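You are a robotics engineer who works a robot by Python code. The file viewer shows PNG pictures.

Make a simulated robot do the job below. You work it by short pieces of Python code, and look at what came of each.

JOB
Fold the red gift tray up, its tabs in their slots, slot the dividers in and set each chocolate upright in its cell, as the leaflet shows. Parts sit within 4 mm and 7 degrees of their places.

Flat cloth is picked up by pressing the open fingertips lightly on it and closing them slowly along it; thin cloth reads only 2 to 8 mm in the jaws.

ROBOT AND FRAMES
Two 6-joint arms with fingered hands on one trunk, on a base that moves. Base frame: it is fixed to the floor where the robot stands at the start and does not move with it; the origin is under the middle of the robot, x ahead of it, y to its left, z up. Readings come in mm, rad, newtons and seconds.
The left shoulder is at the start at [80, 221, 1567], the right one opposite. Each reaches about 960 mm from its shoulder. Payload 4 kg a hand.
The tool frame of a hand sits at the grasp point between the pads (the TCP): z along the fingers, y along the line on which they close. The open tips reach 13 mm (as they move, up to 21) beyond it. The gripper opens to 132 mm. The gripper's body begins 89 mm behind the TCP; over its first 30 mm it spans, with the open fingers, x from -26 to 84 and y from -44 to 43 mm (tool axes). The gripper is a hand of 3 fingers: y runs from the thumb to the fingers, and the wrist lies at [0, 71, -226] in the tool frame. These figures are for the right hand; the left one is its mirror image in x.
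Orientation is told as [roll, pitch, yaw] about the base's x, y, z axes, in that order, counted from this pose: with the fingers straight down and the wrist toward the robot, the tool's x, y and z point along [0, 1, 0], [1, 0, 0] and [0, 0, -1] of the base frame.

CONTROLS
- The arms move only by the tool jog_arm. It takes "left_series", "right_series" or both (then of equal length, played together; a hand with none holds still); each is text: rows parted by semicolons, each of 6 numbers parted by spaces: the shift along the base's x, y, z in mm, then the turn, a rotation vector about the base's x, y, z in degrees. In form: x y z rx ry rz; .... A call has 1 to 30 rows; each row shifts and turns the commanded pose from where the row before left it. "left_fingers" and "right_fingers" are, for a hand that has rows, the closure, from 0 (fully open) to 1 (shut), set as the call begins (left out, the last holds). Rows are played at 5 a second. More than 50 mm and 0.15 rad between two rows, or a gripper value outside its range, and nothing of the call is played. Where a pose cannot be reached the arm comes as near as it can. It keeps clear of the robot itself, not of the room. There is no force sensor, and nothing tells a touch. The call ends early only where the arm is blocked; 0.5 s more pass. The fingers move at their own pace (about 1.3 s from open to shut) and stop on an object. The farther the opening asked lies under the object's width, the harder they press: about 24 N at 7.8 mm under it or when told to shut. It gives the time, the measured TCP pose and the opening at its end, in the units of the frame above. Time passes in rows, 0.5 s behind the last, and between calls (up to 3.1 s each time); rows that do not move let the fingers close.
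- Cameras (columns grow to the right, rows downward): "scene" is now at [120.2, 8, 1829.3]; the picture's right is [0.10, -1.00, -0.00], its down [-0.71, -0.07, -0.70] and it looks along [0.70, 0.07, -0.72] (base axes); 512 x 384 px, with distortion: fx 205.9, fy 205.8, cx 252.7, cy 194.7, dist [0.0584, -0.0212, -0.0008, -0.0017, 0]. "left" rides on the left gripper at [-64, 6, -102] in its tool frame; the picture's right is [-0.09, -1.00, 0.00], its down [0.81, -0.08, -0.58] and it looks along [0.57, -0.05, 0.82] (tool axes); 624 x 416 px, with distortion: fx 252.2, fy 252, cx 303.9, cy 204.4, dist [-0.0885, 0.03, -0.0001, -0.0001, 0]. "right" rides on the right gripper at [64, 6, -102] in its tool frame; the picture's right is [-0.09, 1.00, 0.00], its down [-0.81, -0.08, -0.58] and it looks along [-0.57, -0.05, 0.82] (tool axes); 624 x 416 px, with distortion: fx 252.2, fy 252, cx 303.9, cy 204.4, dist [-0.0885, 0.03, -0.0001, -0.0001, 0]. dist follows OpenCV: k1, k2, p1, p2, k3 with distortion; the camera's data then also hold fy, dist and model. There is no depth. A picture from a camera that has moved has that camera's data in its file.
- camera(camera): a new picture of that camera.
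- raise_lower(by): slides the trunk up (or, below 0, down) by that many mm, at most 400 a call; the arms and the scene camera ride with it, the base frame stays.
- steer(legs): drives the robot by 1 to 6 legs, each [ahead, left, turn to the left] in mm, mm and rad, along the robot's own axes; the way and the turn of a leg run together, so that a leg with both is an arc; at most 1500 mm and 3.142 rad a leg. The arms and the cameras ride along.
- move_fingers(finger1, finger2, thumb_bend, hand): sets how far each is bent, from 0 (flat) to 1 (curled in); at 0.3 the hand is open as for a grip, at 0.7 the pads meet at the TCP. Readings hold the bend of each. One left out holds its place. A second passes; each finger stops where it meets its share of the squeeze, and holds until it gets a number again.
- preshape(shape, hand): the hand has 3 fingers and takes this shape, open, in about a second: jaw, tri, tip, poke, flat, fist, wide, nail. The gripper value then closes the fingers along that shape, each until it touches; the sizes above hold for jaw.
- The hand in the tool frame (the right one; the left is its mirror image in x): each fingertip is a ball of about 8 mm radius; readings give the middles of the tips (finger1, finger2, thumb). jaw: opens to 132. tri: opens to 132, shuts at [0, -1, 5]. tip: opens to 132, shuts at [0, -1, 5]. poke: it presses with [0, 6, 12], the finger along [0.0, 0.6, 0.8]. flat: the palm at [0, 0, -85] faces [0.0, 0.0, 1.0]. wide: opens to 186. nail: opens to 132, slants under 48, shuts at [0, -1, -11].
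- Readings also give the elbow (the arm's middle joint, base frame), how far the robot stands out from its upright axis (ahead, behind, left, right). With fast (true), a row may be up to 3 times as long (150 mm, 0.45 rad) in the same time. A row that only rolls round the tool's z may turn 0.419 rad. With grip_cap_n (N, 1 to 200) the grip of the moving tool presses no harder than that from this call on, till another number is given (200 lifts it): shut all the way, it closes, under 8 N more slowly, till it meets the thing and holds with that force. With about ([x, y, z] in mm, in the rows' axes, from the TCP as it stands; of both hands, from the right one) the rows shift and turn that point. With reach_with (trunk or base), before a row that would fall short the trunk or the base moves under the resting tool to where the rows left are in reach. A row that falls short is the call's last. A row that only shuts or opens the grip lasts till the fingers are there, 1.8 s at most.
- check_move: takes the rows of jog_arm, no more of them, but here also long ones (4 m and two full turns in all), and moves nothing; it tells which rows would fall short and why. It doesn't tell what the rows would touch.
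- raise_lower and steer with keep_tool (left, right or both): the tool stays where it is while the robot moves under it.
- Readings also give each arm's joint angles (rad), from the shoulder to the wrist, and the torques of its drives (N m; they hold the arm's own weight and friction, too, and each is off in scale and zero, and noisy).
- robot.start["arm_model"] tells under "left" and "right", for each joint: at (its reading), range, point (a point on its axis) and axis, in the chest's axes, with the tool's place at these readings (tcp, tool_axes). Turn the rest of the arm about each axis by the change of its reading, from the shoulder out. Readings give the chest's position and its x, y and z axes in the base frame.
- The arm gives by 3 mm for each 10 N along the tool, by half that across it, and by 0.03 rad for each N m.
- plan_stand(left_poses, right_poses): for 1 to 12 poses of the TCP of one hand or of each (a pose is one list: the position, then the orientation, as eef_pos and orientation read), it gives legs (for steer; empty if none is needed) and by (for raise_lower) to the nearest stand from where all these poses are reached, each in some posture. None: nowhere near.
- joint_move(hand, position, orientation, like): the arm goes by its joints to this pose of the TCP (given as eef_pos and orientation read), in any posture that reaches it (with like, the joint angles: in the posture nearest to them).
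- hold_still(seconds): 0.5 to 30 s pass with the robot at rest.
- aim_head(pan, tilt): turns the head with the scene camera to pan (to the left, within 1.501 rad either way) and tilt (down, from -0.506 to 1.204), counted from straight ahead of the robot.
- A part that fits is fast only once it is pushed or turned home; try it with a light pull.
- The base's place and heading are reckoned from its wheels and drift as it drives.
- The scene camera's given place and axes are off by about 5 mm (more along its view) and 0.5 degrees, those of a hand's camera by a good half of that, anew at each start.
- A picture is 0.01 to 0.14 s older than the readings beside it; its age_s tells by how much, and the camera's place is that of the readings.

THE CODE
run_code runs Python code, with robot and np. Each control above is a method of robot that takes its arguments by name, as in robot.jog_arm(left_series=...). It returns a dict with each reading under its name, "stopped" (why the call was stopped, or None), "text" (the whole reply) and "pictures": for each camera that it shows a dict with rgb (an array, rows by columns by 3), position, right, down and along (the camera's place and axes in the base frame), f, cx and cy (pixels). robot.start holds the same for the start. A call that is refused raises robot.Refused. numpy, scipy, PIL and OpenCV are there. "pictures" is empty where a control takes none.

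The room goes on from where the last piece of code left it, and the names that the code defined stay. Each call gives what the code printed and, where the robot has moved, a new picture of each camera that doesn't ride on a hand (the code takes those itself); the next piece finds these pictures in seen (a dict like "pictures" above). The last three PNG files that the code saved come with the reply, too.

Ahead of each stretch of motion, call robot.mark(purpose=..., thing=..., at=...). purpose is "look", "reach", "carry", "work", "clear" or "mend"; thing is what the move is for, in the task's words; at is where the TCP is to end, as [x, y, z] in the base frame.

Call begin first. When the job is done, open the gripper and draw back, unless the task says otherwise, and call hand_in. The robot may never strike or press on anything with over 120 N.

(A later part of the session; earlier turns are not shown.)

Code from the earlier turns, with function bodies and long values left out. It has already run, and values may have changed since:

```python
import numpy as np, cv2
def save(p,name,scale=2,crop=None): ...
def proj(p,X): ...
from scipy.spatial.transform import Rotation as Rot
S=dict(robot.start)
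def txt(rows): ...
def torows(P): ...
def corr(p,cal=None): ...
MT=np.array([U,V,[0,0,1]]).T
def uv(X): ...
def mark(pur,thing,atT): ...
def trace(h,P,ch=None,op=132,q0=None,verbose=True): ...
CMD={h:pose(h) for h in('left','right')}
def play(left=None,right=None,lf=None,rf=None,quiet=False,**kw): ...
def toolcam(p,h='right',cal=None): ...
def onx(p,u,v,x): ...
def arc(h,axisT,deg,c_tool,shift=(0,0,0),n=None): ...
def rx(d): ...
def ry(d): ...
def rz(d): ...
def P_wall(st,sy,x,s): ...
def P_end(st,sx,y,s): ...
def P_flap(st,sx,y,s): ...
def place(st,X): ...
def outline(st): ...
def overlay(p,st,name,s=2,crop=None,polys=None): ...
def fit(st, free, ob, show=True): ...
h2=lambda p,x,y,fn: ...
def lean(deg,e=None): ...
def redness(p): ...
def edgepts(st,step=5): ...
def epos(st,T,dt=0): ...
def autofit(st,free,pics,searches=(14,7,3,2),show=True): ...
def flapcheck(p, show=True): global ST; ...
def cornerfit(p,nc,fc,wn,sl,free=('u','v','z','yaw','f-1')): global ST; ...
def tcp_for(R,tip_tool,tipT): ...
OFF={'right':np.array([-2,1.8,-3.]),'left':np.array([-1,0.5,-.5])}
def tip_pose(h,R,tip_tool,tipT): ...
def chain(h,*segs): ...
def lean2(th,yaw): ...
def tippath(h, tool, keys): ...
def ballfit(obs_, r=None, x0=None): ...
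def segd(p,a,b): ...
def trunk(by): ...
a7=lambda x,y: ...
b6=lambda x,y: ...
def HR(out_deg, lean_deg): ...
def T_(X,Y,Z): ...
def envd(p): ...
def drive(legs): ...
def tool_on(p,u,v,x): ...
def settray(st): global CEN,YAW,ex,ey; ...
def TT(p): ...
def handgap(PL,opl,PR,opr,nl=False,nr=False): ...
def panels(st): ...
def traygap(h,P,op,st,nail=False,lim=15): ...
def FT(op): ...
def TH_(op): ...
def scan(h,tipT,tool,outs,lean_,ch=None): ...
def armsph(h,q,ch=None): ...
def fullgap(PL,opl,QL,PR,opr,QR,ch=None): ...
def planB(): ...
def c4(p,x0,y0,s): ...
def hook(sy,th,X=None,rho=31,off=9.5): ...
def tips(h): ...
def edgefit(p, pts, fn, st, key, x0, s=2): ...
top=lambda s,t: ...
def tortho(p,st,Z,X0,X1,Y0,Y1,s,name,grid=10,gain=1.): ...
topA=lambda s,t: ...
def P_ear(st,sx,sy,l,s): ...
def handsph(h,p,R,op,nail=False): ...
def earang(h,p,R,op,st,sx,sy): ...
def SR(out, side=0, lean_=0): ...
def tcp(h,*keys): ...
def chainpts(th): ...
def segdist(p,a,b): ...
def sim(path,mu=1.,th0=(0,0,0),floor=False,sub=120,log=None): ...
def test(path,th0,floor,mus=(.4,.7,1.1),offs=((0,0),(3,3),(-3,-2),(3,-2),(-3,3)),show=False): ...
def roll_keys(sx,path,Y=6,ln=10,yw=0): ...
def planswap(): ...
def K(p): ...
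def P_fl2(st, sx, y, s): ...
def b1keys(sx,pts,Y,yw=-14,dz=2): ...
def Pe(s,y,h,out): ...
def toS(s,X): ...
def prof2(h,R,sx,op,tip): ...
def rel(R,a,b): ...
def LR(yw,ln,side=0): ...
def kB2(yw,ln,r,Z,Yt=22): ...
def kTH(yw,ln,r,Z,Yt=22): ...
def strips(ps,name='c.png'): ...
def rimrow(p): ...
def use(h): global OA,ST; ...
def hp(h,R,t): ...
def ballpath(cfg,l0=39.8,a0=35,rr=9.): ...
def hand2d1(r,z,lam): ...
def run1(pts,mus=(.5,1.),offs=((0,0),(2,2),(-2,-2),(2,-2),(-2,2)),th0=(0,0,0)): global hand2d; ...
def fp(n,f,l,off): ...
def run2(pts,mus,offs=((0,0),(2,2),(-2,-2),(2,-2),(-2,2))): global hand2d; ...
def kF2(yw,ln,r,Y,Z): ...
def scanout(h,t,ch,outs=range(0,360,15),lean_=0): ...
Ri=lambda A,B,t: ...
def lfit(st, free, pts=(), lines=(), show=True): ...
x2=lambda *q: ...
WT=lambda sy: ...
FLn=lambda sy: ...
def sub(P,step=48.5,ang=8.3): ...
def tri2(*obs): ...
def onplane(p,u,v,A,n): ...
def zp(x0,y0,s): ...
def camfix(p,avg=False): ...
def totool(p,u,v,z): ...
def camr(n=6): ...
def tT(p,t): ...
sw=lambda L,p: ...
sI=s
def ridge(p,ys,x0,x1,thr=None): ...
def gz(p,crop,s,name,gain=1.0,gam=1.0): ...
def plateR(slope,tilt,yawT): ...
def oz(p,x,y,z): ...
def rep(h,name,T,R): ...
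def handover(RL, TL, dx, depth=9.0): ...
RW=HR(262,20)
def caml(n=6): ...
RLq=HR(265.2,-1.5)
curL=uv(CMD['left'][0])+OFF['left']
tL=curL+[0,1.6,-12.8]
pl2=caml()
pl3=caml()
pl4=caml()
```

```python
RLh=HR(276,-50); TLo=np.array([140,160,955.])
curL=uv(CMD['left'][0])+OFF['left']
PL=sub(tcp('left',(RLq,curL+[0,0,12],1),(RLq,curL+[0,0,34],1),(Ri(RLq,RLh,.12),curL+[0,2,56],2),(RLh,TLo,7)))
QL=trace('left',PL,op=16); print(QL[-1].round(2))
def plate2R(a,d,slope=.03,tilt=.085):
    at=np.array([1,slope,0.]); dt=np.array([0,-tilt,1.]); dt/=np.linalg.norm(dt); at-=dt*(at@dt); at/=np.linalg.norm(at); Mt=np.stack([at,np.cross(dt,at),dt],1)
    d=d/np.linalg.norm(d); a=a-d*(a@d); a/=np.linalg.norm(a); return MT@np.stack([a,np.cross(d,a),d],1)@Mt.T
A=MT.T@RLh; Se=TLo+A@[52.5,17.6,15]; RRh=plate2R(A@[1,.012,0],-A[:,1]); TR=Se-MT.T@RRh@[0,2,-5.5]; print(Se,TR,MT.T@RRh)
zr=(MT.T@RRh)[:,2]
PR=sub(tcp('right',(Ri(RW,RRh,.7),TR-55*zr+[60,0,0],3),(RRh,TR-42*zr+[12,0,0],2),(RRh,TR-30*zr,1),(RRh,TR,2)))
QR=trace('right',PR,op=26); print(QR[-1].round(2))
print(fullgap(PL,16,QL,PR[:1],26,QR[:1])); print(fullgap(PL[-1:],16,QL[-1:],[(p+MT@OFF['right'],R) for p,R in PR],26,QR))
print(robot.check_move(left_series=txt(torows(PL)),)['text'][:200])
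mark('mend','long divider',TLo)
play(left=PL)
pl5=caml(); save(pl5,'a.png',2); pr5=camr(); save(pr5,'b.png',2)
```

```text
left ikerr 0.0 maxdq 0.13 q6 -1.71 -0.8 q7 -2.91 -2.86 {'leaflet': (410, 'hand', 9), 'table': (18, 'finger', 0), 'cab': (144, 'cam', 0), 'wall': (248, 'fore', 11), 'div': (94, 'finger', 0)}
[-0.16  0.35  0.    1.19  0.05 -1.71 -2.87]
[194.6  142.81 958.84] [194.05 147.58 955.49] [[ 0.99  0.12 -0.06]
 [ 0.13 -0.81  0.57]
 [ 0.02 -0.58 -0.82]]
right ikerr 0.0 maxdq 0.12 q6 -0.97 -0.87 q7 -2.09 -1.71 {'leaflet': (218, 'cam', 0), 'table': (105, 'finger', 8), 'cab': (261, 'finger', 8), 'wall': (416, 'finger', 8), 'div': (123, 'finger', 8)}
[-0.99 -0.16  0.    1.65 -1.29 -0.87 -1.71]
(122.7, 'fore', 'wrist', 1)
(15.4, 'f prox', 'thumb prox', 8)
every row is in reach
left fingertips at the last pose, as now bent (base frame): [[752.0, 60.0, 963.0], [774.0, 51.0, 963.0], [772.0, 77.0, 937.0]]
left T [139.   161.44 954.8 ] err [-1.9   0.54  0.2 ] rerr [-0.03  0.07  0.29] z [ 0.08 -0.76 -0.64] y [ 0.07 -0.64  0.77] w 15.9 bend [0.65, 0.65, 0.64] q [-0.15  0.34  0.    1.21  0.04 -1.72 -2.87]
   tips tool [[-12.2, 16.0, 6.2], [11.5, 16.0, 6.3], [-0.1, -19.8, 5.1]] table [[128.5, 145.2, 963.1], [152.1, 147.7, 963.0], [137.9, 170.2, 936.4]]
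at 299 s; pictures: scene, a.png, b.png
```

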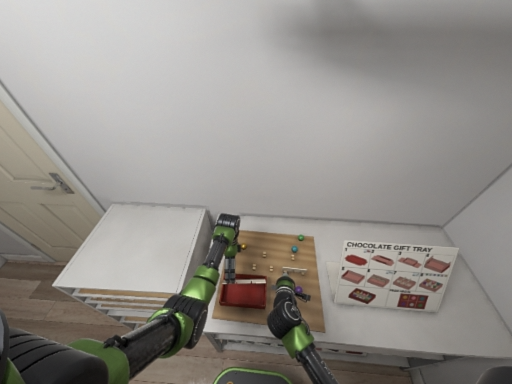

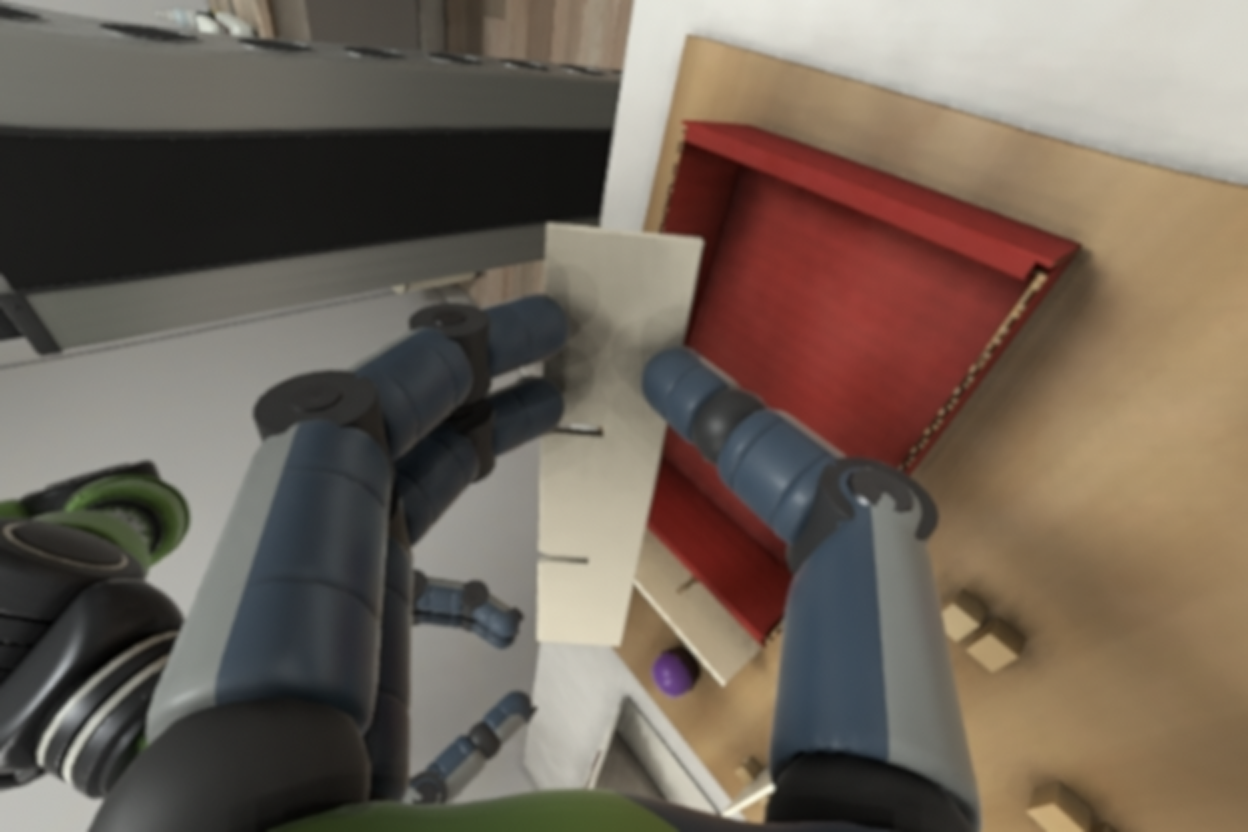

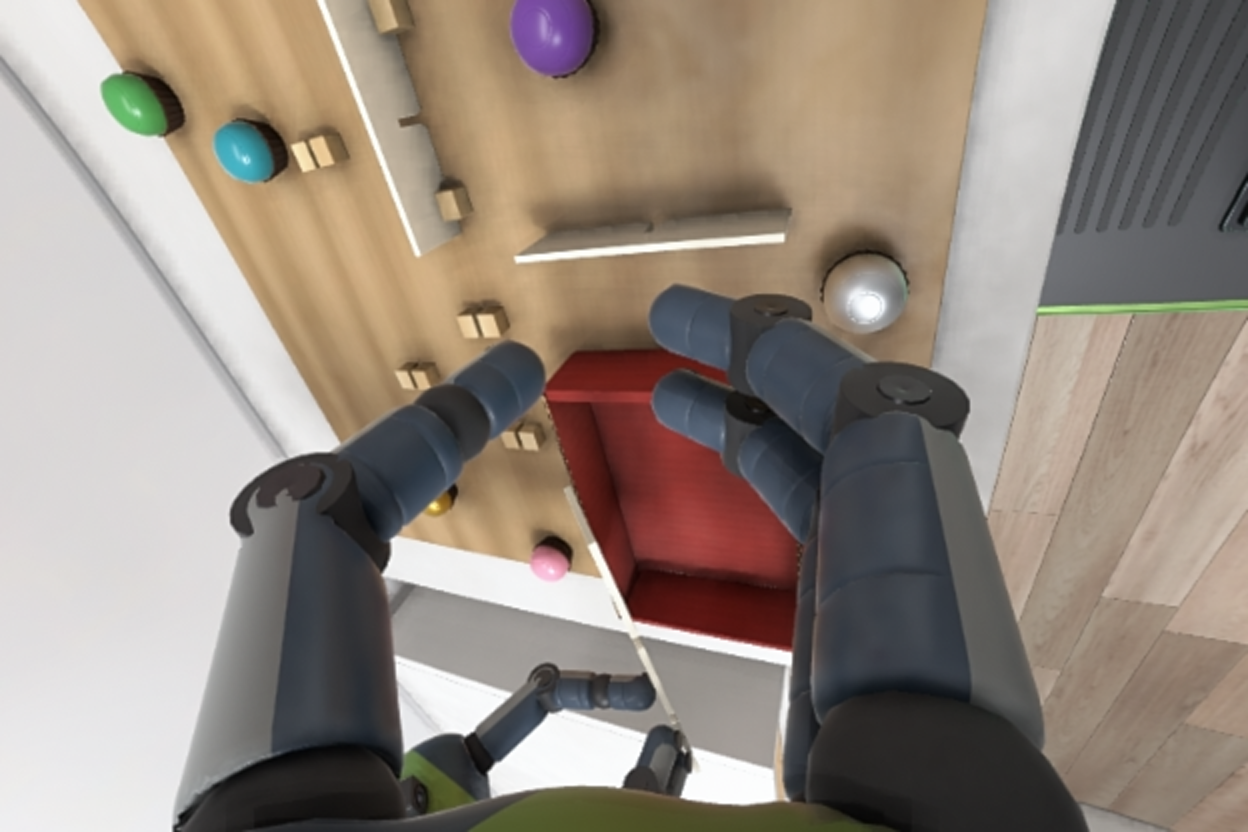

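```python
def Lw(p,t): return p['P0']+p['R0']@np.array(t,float)
for t in ([139.6,18,15],[139.6,-18.5,15],[-35,16,15]): print(uv(Lw(pl5,t)),(proj(corr(pr5),Lw(pl5,t))*2).round(0))
TRc=TR+[-1,4,0]
PR=sub(tcp('right',(Ri(RW,RRh,.35),[320,122,990],1),(Ri(RW,RRh,.8),TRc-55*zr+[55,0,0],2),(RRh,TRc-42*zr+[12,0,0],2),(RRh,TRc-30*zr,1)))
QR=trace('right',PR,op=26)
pts_=np.array([uv(Lw(pl5,[x,y,15])) for x in np.arange(-35,141,5) for y in (-18,0,18)])
print([round(float((np.linalg.norm(a[:,None]-pts_[None],axis=2).min(1)-r).min()),1) for a,r,n in [handsph('right',p+MT@OFF['right'],R,26) for p,R in PR]])
mark('mend','long divider',TRc)
play(right=PR)
pr6=camr(); save(pr6,'a.png',2); pl6=caml(); save(pl6,'b.png',2)
```

```text
[281.41 154.3  957.54] [[586. 556.]]
[278.81 177.58 929.54] [[562. 495.]]
[107.7  136.63 956.36] [[697. 778.]]
right ikerr 0.0 maxdq 0.13 q6 -0.94 -0.92 q7 -2.09 -1.78 {'leaflet': (218, 'cam', 0), 'table': (115, 'finger', 0), 'cab': (268, 'finger', 6), 'wall': (427, 'finger', 0), 'div': (129, 'finger', 0)}
[56.2, 48.0, 38.7, 43.8, 36.4, 28.0, 16.4]
right T [193.84 134.41 980.3 ] err [-9.54  3.22  0.77] rerr [ 0.89 -0.13  0.4 ] z [-0.06  0.58 -0.81] y [ 0.12 -0.8  -0.59] w 25.8 bend [0.62, 0.62, 0.62] q [-1.06 -0.18  0.    1.74 -1.28 -0.94 -1.77]
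   tips tool [[11.5, 20.7, 4.6], [-11.7, 21.2, 4.8], [0.6, -21.6, 3.1]] table [[207.5, 122.1, 964.7], [184.5, 118.7, 963.7], [191.6, 153.6, 990.5]]
at 300 s; pictures: scene, a.png, b.png
```

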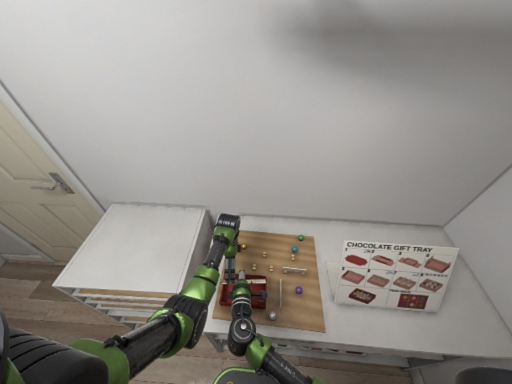

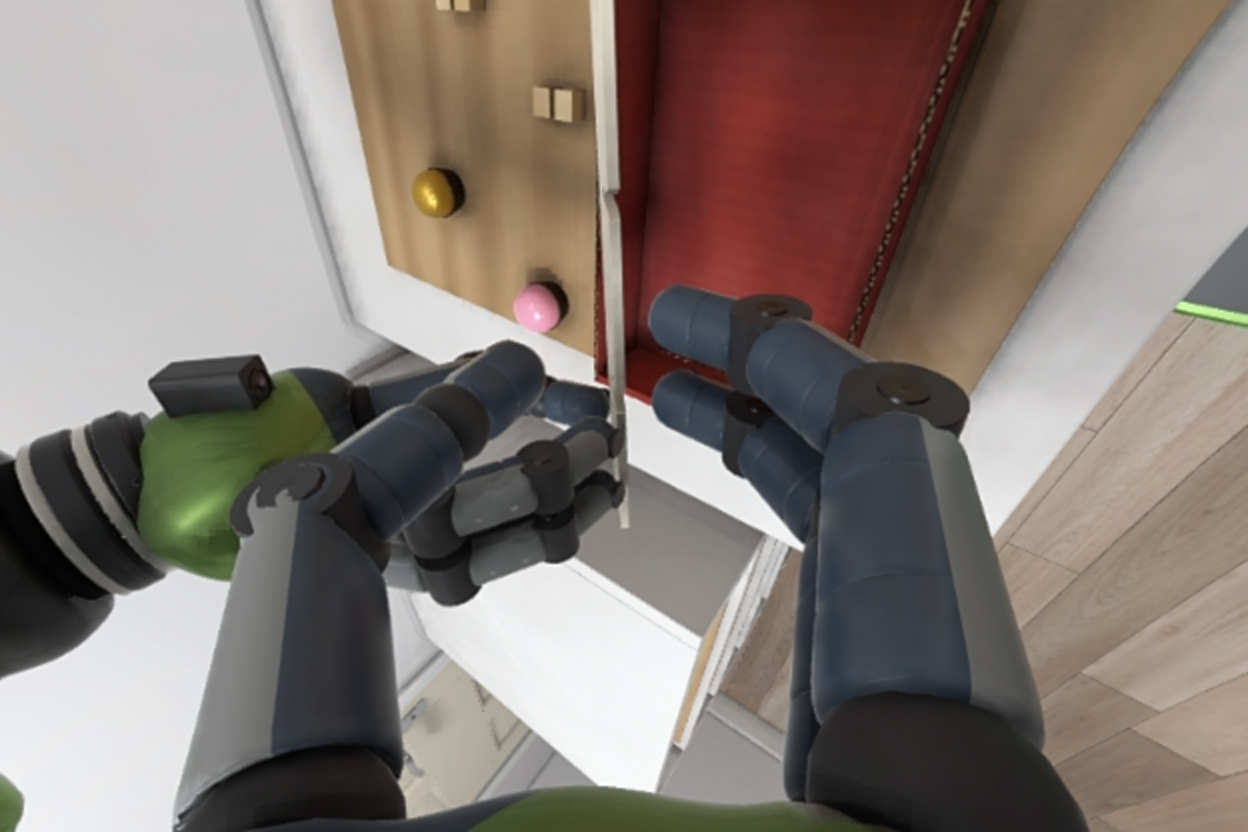

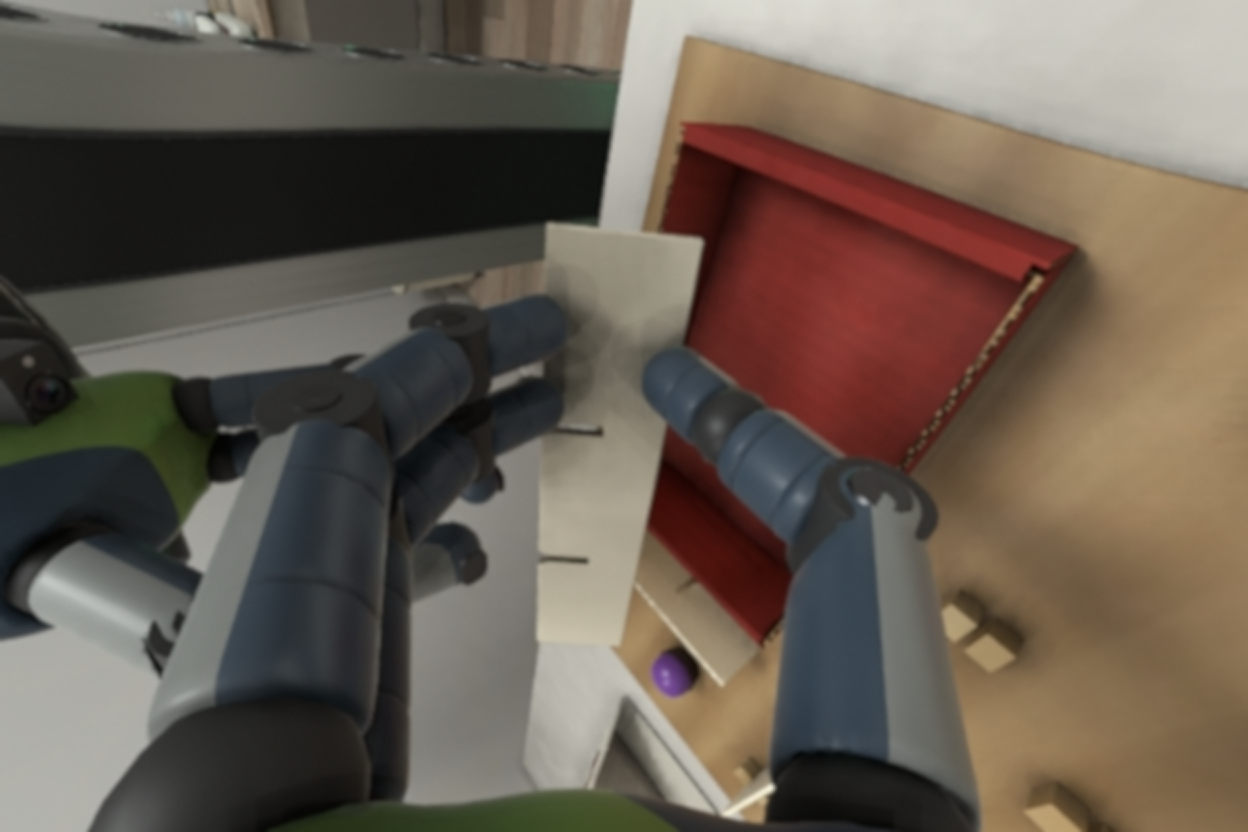

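```python
gz(pr6,(280,0,330,120),9,'a.png',1.3); gz(pr6,(285,170,335,275),9,'b.png',1.3)
for y in (10,40,70,85,120,150): print(y, pr6['rgb'][y,290:318,2])
for t in ([81.9+3.8,17.9,15],[81.9-3.8,17.9,15],[23.1+3.8,17,15],[-35,16,15],[81.9,-18,15]):
    X=Lw(pl6,t); print((pr6['R0'].T@(X-pr6['P0'])).round(1),(proj(corr(pr6),X)).round(1))
```

```text
10 [ 97  97  98  99 105 145 190 195 196 198 198 192 192 192 195 197 173  76  22  21  21  22  20  20  19  20  19  17]
40 [ 72  74  75  79  82  84 113 181 191 190 193 185 173 171 172 172 175 150  59  18  19  19  18  18  18  16  16  16]
70 [ 85  86  86  86  87  87  85  86 132 179 181 181 175 158 156 156 156 157 134  47  14  18  18  17  17  16  16  16]
85 [ 81  82  82  84  83  84  86  84  75 145 183 182 180 163 147 147 148 150 149  79  24  16  17  16  16  15  14  14]
120 [108 108 106 105 105 106 110 104  36  14  78 154 171 171 167 155 152 152 155 154  94  29  15  16  16  16  16  17]
150 [102 104 106 105 107 112 113  85  39  40  36  53 130 163 163 163 158 155 156 158 157  85  36  30  30  29  28  27]
[35.   6.  25.5] [[302.6  99.3]]
[27.4  5.7 25.4] [[303.5 115.2]]
[-23.8   3.7  26.1] [[307.7 200. ]]
[-85.7   1.3  26.7] [[311.  267.2]]
[31.1  3.4 61.3] [[299.1  93. ]]
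at 300 s; pictures: a.png, b.png
```

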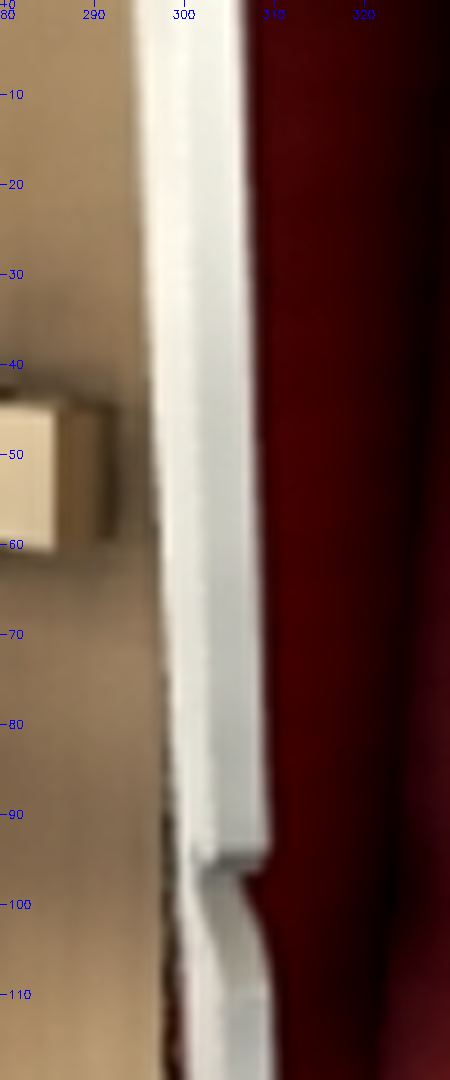

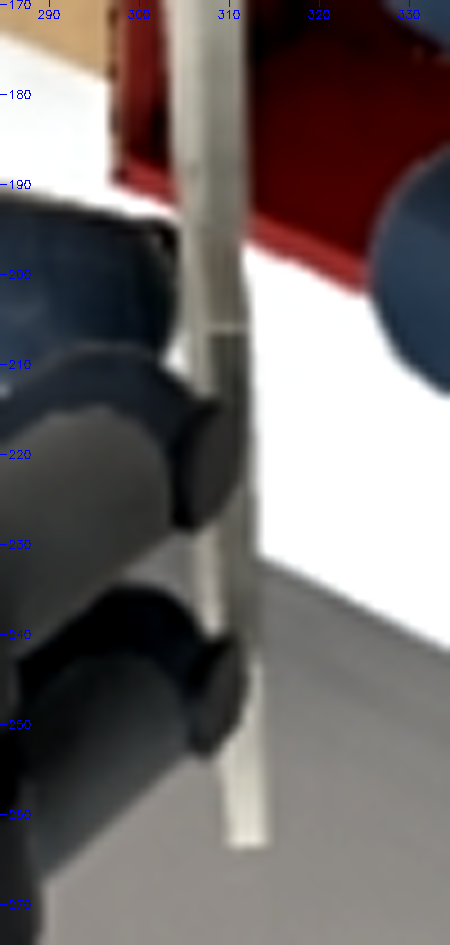

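```python
for z in (23,25,27): print(z,[totool(pr6,x,y,z)[:2].tolist() for x,y in ((303.4,10),(306,94.7),(306.8,110),(309.7,205.8),(312.1,263.4))])
print([totool(pr6,x,y,61)[:2].tolist() for x,y in ((294.9,10),(296.2,40),(297.9,70),(300.2,120),(301.8,150))])
print([totool(pr6,x,y,25.5)[:2].tolist() for x,y in ((300.3,10),(301.4,40),(302.4,70),(304.3,120),(305.5,150))])
```

```text
23 [[70.19, 9.58], [37.43, 7.83], [30.38, 7.62], [-26.0, 4.7], [-77.28, 2.58]]
25 [[70.32, 9.59], [37.02, 7.81], [29.86, 7.6], [-27.43, 4.63], [-79.54, 2.47]]
27 [[70.44, 9.6], [36.62, 7.79], [29.34, 7.57], [-28.86, 4.56], [-81.8, 2.37]]
[[73.0, 5.33], [59.22, 4.57], [43.94, 3.96], [14.62, 2.46], [-5.96, 1.56]]
[[70.46, 8.33], [59.7, 7.77], [47.81, 7.1], [24.93, 5.94], [8.88, 5.16]]
at 300 s; pictures: none, as the robot has not moved
```

```python
RRh2=RRh@Rot.from_rotvec([0,0,np.radians(.8)]).as_matrix()
cur=uv(CMD['right'][0])+OFF['right']; Ar=MT.T@pr6['R0']
play(right=tcp('right',(RRh2,cur+Ar@[2.5,4.3,14],1),(RRh2,cur+Ar@[2.5,4.3,34],2)),rf=1-18/132)
pr7=camr(); save(pr7,'a.png',2); pl7=caml(); save(pl7,'b.png',2)
for y in (10,40,70,85,150): print(y, pr7['rgb'][y,275:310,2])
```

```text
right T [194.33 150.68 951.8 ] err [-10.02   2.72   2.26] rerr [0.77 0.18 0.52] z [-0.07  0.58 -0.81] y [ 0.11 -0.8  -0.59] w 19.1 bend [0.65, 0.65, 0.65] q [-1.01 -0.15  0.    1.62 -1.33 -0.87 -1.66]
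   tips tool [[12.2, 15.6, 3.7], [-12.0, 15.8, 4.1], [0.3, -15.9, 2.4]] table [[207.9, 141.8, 939.8], [183.8, 138.9, 939.1], [192.8, 164.9, 959.2]]
10 [ 97  98  99  99 107 159 204 200 200 200 199 200 199 200 199 157  86  53  31  29  29  28  27  27  26  25  23  22  22  22  22  21  20  20  19]
40 [ 77  78  78  78  78  80  79 100 163 193 192 189 189 189 187 187 188 168  74  27  27  26  25  24  23  22  22  21  21  20  19  18  17  17  17]
70 [ 67  68  67  66  64  64  63  64  62  64 116 192 172 165 165 166 166 166 168 150  71  22  20  20  20  20  19  18  18  18  17  17  16  16  16]
85 [ 83  83  82  83  85  86  86  87  90  89  91 109 149 159 156 156 156 158 159 162 150  69  23  22  21  20  20  20  19  18  19  18  18  18  17]
150 [ 94  97  99 100 102 104 104 106 109 111 112 114 112 110 110 110 112 127 141 132 129 130 131 132 132 102  49  27  28  28  29  30  30  30  31]
at 301 s; pictures: scene, a.png, b.png
```

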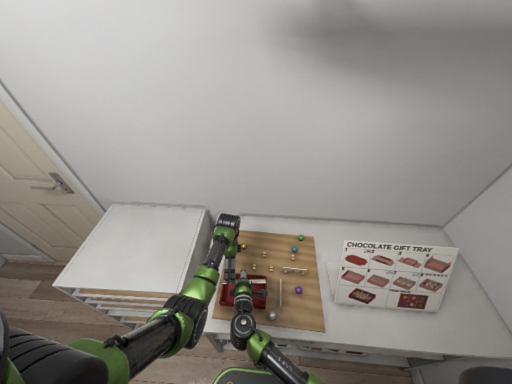

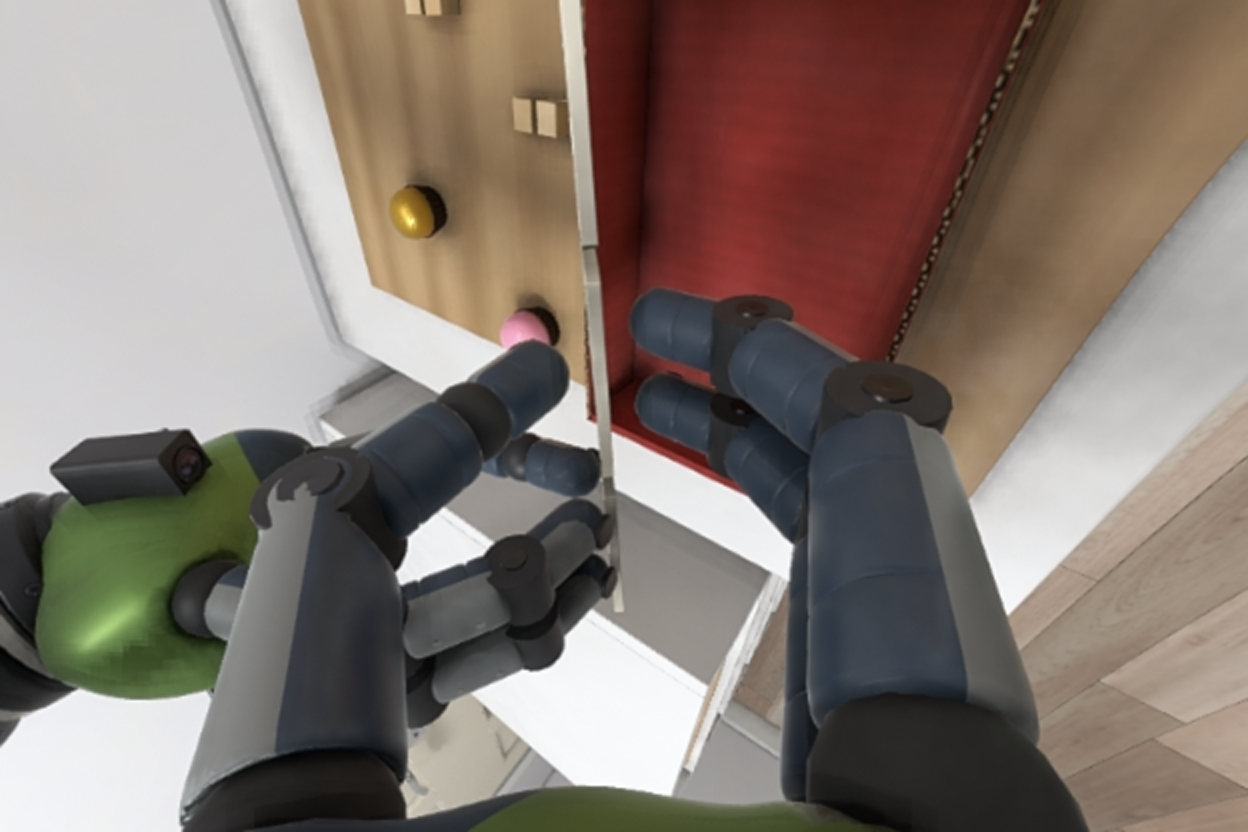

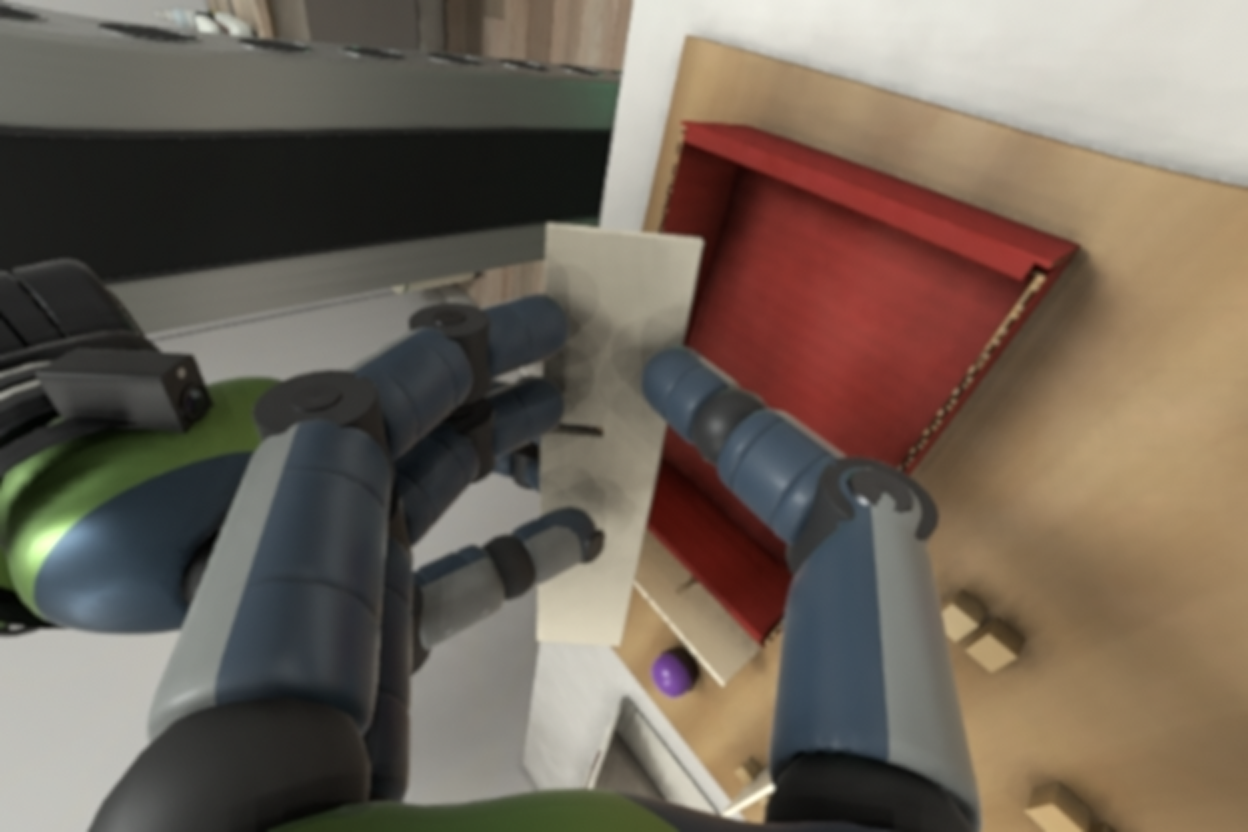

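```python
play(right=[CMD['right']]*2,rf=1,grip_cap_n=12)
pr8=camr(); save(pr8,'a.png',2)
print(S['right_grip_width'])
assert S['right_grip_width']<4
play(left=[CMD['left']]*3,lf=1-42/132)
pr9=camr(); save(pr9,'b.png',2)
```

```text
right T [194.27 150.99 951.8 ] err [-10.07   3.04   2.26] rerr [0.68 0.02 0.48] z [-0.06  0.58 -0.81] y [ 0.11 -0.8  -0.59] w 2.3 bend [0.7, 0.71, 0.73] q [-1.01 -0.15  0.    1.62 -1.33 -0.87 -1.67]
   tips tool [[12.3, 6.4, 5.1], [-11.1, 6.9, 4.5], [0.3, -8.9, 2.7]] table [[206.8, 150.3, 944.1], [183.7, 146.7, 944.0], [193.4, 159.8, 954.8]]
2.3
left T [139.62 160.52 953.5 ] err [-1.28 -0.38 -1.1 ] rerr [0.07 0.19 0.21] z [ 0.08 -0.76 -0.64] y [ 0.07 -0.64  0.76] w 42.0 bend [0.57, 0.57, 0.57] q [-0.16  0.34  0.    1.22  0.04 -1.72 -2.86]
   tips tool [[-11.9, 28.4, 4.5], [11.9, 29.2, 4.7], [-0.1, -30.2, 4.3]] table [[130.2, 137.6, 972.4], [153.9, 139.5, 972.8], [137.7, 176.6, 927.6]]
at 306 s; pictures: scene, a.png, b.png
```

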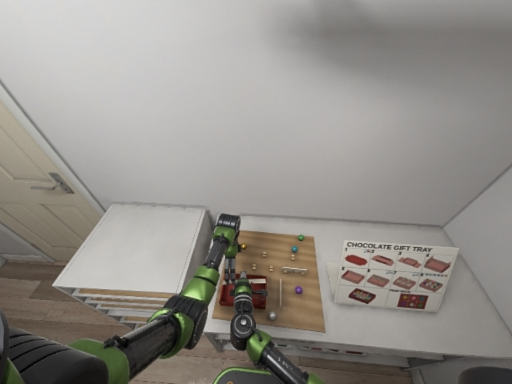

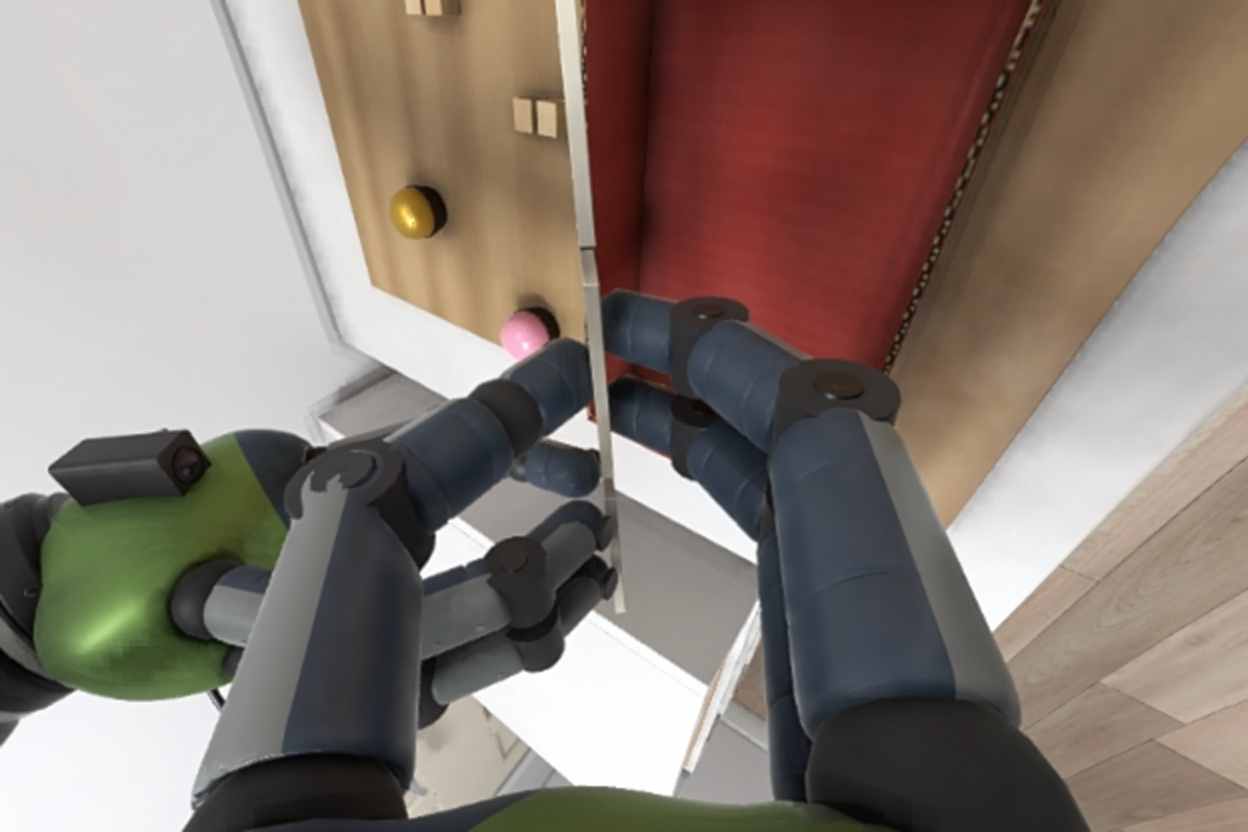

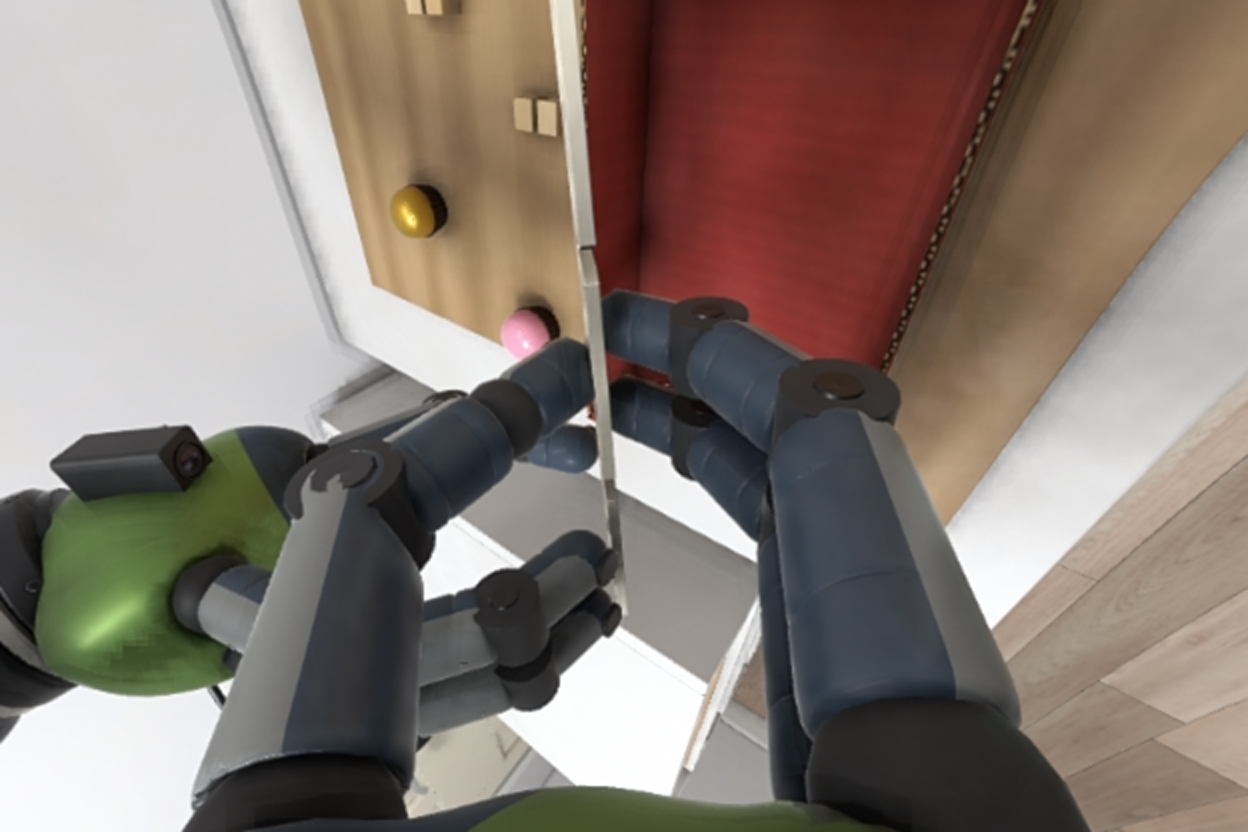

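```python
gz(pr9,(265,0,315,150),7,'a.png',1.3); gz(pr9,(290,225,330,315),10,'b.png',1.3)
for y in (10,40,70,100): print(y, pr9['rgb'][y,272:302,2])
```

```text
10 [ 99  99 102 133 193 210 216 206 202 204 205 205 206 208 207 167 118 112  77  50  83  39  28  31  30  29  29  28  27  25]
40 [ 82  81  79  79  80  80 102 181 210 208 193 192 193 193 193 192 194 187 122  40  30  37  30  30  29  29  28  27  25  24]
70 [ 73  72  73  75  75  74  74  76  76  84 145 191 187 172 171 172 173 173 174 175 163  86  30  22  23  23  24  23  22  21]
100 [ 76  79  78  78  80  80  80  81  82  83  83  82  85 127 195 184 160 153 154 153 153 154 156 120  47  21  22  22  21  21]
at 306 s; pictures: a.png, b.png
```

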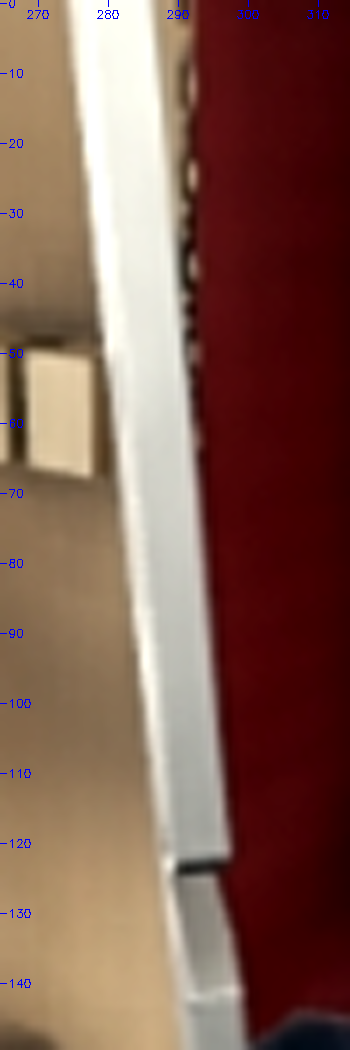

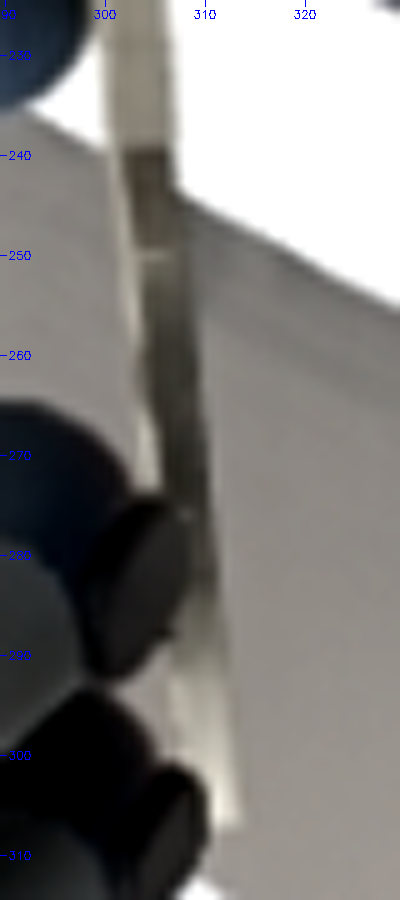

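```python
for z in (-4,-5,-6): print(z,[totool(pr9,x,y,z)[:2].tolist() for x,y in ((282.5,10),(293.6,122.3),(295.2,141.8),(304.3,239.2),(305.6,250),(311.2,307.2))])
print([totool(pr9,x,y,30.5)[:2].tolist() for x,y in ((275.2,10),(278.6,40),(281.9,70),(285.1,100))])
print([totool(pr9,x,y,-5)[:2].tolist() for x,y in ((277.8,10),(281.2,40),(284.4,70),(287.5,100))])
```

```text
-4 [[69.07, 2.96], [33.18, 2.5], [25.27, 2.26], [-27.76, 1.24], [-35.74, 1.24], [-90.46, 0.37]]
-5 [[69.0, 3.02], [33.48, 2.57], [25.66, 2.33], [-26.83, 1.32], [-34.72, 1.32], [-88.88, 0.46]]
-6 [[68.93, 3.09], [33.78, 2.63], [26.04, 2.4], [-25.89, 1.4], [-33.7, 1.4], [-87.3, 0.55]]
[[71.78, -2.29], [60.54, -2.4], [48.12, -2.57], [34.33, -2.81]]
[[69.14, 1.58], [60.95, 1.54], [51.89, 1.43], [41.84, 1.27]]
at 306 s; pictures: none, as the robot has not moved
```

```python
yw=np.radians(-0.5); RD2=plate2R(np.array([np.cos(yw),np.sin(yw),0]),np.array([0,0,-1.]),.016,.113)
RD2=Rot.from_rotvec(MT@np.radians([-0.8,-0.1,-0.3])).as_matrix()@RD2
botD=np.array([0,-2.1,30.]); OFF['right']=np.array([-10.,3.2,1.6])
tc=T_(-0.8,-0.3,48)-MT.T@RD2@botD; print(tc)
cur=uv(CMD['right'][0])+OFF['right']; curL=uv(CMD['left'][0])+OFF['left']; zl=(MT.T@RLh)[:,2]
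RLk=HR(290,-20)
PL=tcp('left',(RLh,curL-22*zl,1),(RLh,curL-35*zl+[-35,0,0],1),(RLk,[-30,150,1000],8))
PR=tcp('right',(RRh2,cur,3),(RD2,tc+[0,0,14],6),(RD2,tc,1))
QL=trace('left',PL,op=42); QR=trace('right',PR,op=2); print(len(PL),len(PR),len(sub(PL)),len(sub(PR)),QL[-1].round(2))
print([fullgap([PL[i]],42,[QL[i]],[(PR[i][0]+MT@OFF['right'],PR[i][1])],2,[QR[i]])[0] for i in range(len(PL))])
mark('mend','long divider',tc)
play(left=PL,right=PR)
pO=camr(); overlay(pO,sI,'a.png',2); print(uv(pO['P0']),tT(pO,botD))
```

```text
[190.63 160.96 902.46]
left ikerr 0.2 maxdq 0.12 q6 -1.75 -1.54 q7 -3.0 -2.87 {'leaflet': (412, 'fore', 0), 'table': (96, 'finger', 0), 'cab': (103, 'finger', 10), 'wall': (222, 'fore', 2), 'div': (111, 'finger', 0)}
right ikerr 0.0 maxdq 0.20 q6 -1.18 -0.86 q7 -2.36 -1.68 {'leaflet': (308, 'cam', 10), 'table': (62, 'finger', 10), 'cab': (250, 'finger', 10), 'wall': (370, 'hand', 9), 'div': (79, 'finger', 10)}
11 11 11 11 [ 0.21  0.01  0.    1.88 -0.05 -1.54 -3.  ]
[17.5, 18.6, 55.5, 70.6, 73.8, 78.3, 79.2, 85.1, 95.6, 110.8, 128.5]
left T [-29.11 151.5  999.  ] err [-0.01  0.6  -0.6 ] rerr [-0.37  0.04 -0.11] z [ 0.12 -0.33 -0.94] y [ 0.32 -0.88  0.35] w 42.0 bend [0.57, 0.57, 0.57] q [ 0.21  0.01  0.    1.89 -0.05 -1.55 -3.  ]
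   tips tool [[-11.9, 28.4, 4.5], [11.9, 29.2, 4.7], [-0.1, -30.2, 4.3]] table [[-30.7, 120.9, 1004.7], [-8.0, 128.3, 1004.7], [-38.4, 176.7, 984.5]]
right T [191.69 160.19 902.3 ] err [-8.94  2.43  1.44] rerr [0.83 0.16 0.53] z [ 0.   -0.11 -0.99] y [ 0.01 -0.99  0.11] w 1.3 bend [0.7, 0.71, 0.72] q [-0.74  0.16  0.    1.41 -0.41 -1.14 -2.33]
   tips tool [[12.3, 6.4, 5.1], [-11.1, 6.9, 4.5], [0.3, -8.9, 2.7]] table [[204.1, 153.4, 897.9], [180.7, 152.7, 898.6], [191.9, 168.7, 898.6]]
[191.47 160.28 901.83] [-0.   -0.57 47.36]
at 309 s; pictures: scene, a.png
```

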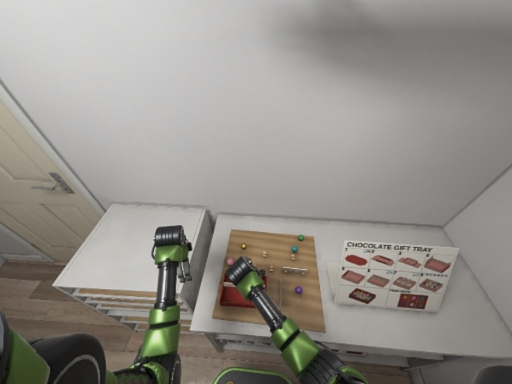

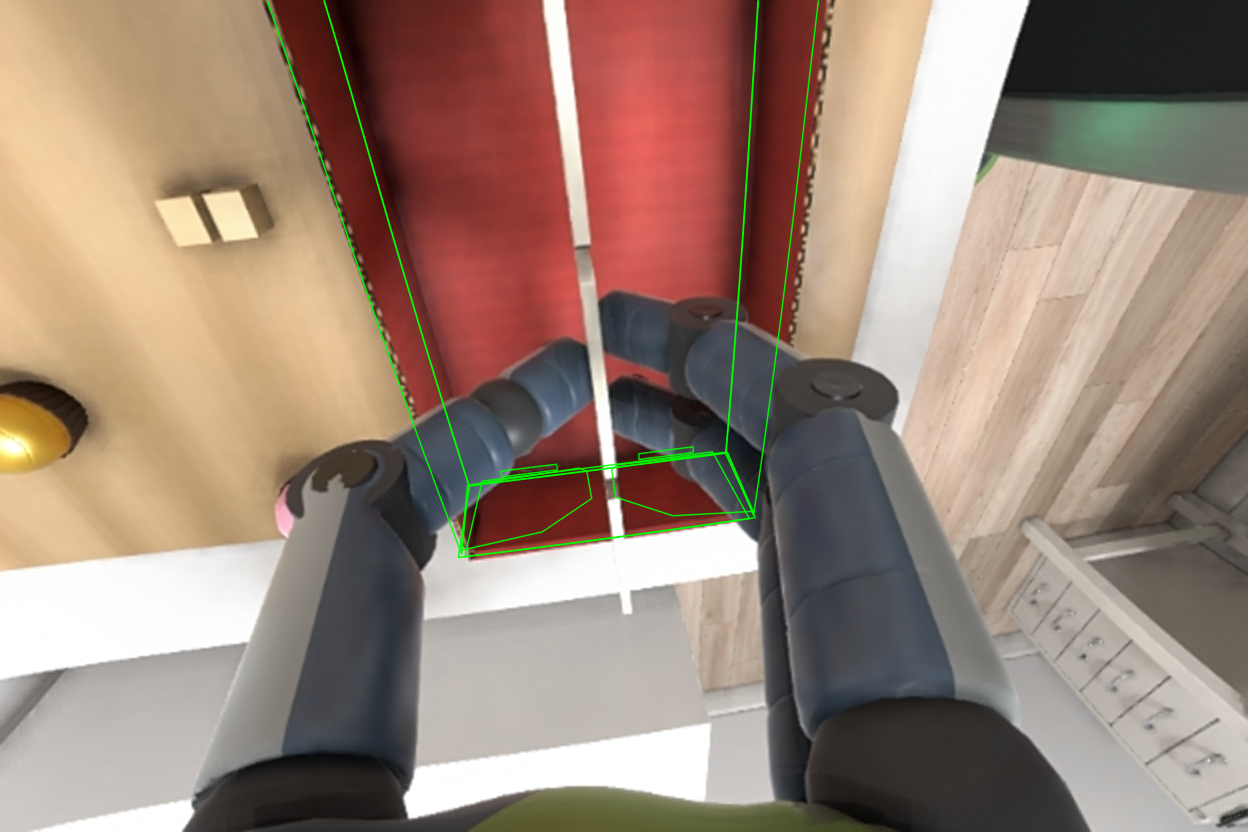

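```python
gz(pO,(120,0,220,215),4,'a.png',1.2); gz(pO,(375,0,435,180),5,'b.png',1.2); gz(pO,(220,235,390,290),7,'c.png',1.2,.8)
```

```text
at 309 s; pictures: a.png, b.png, c.png
```

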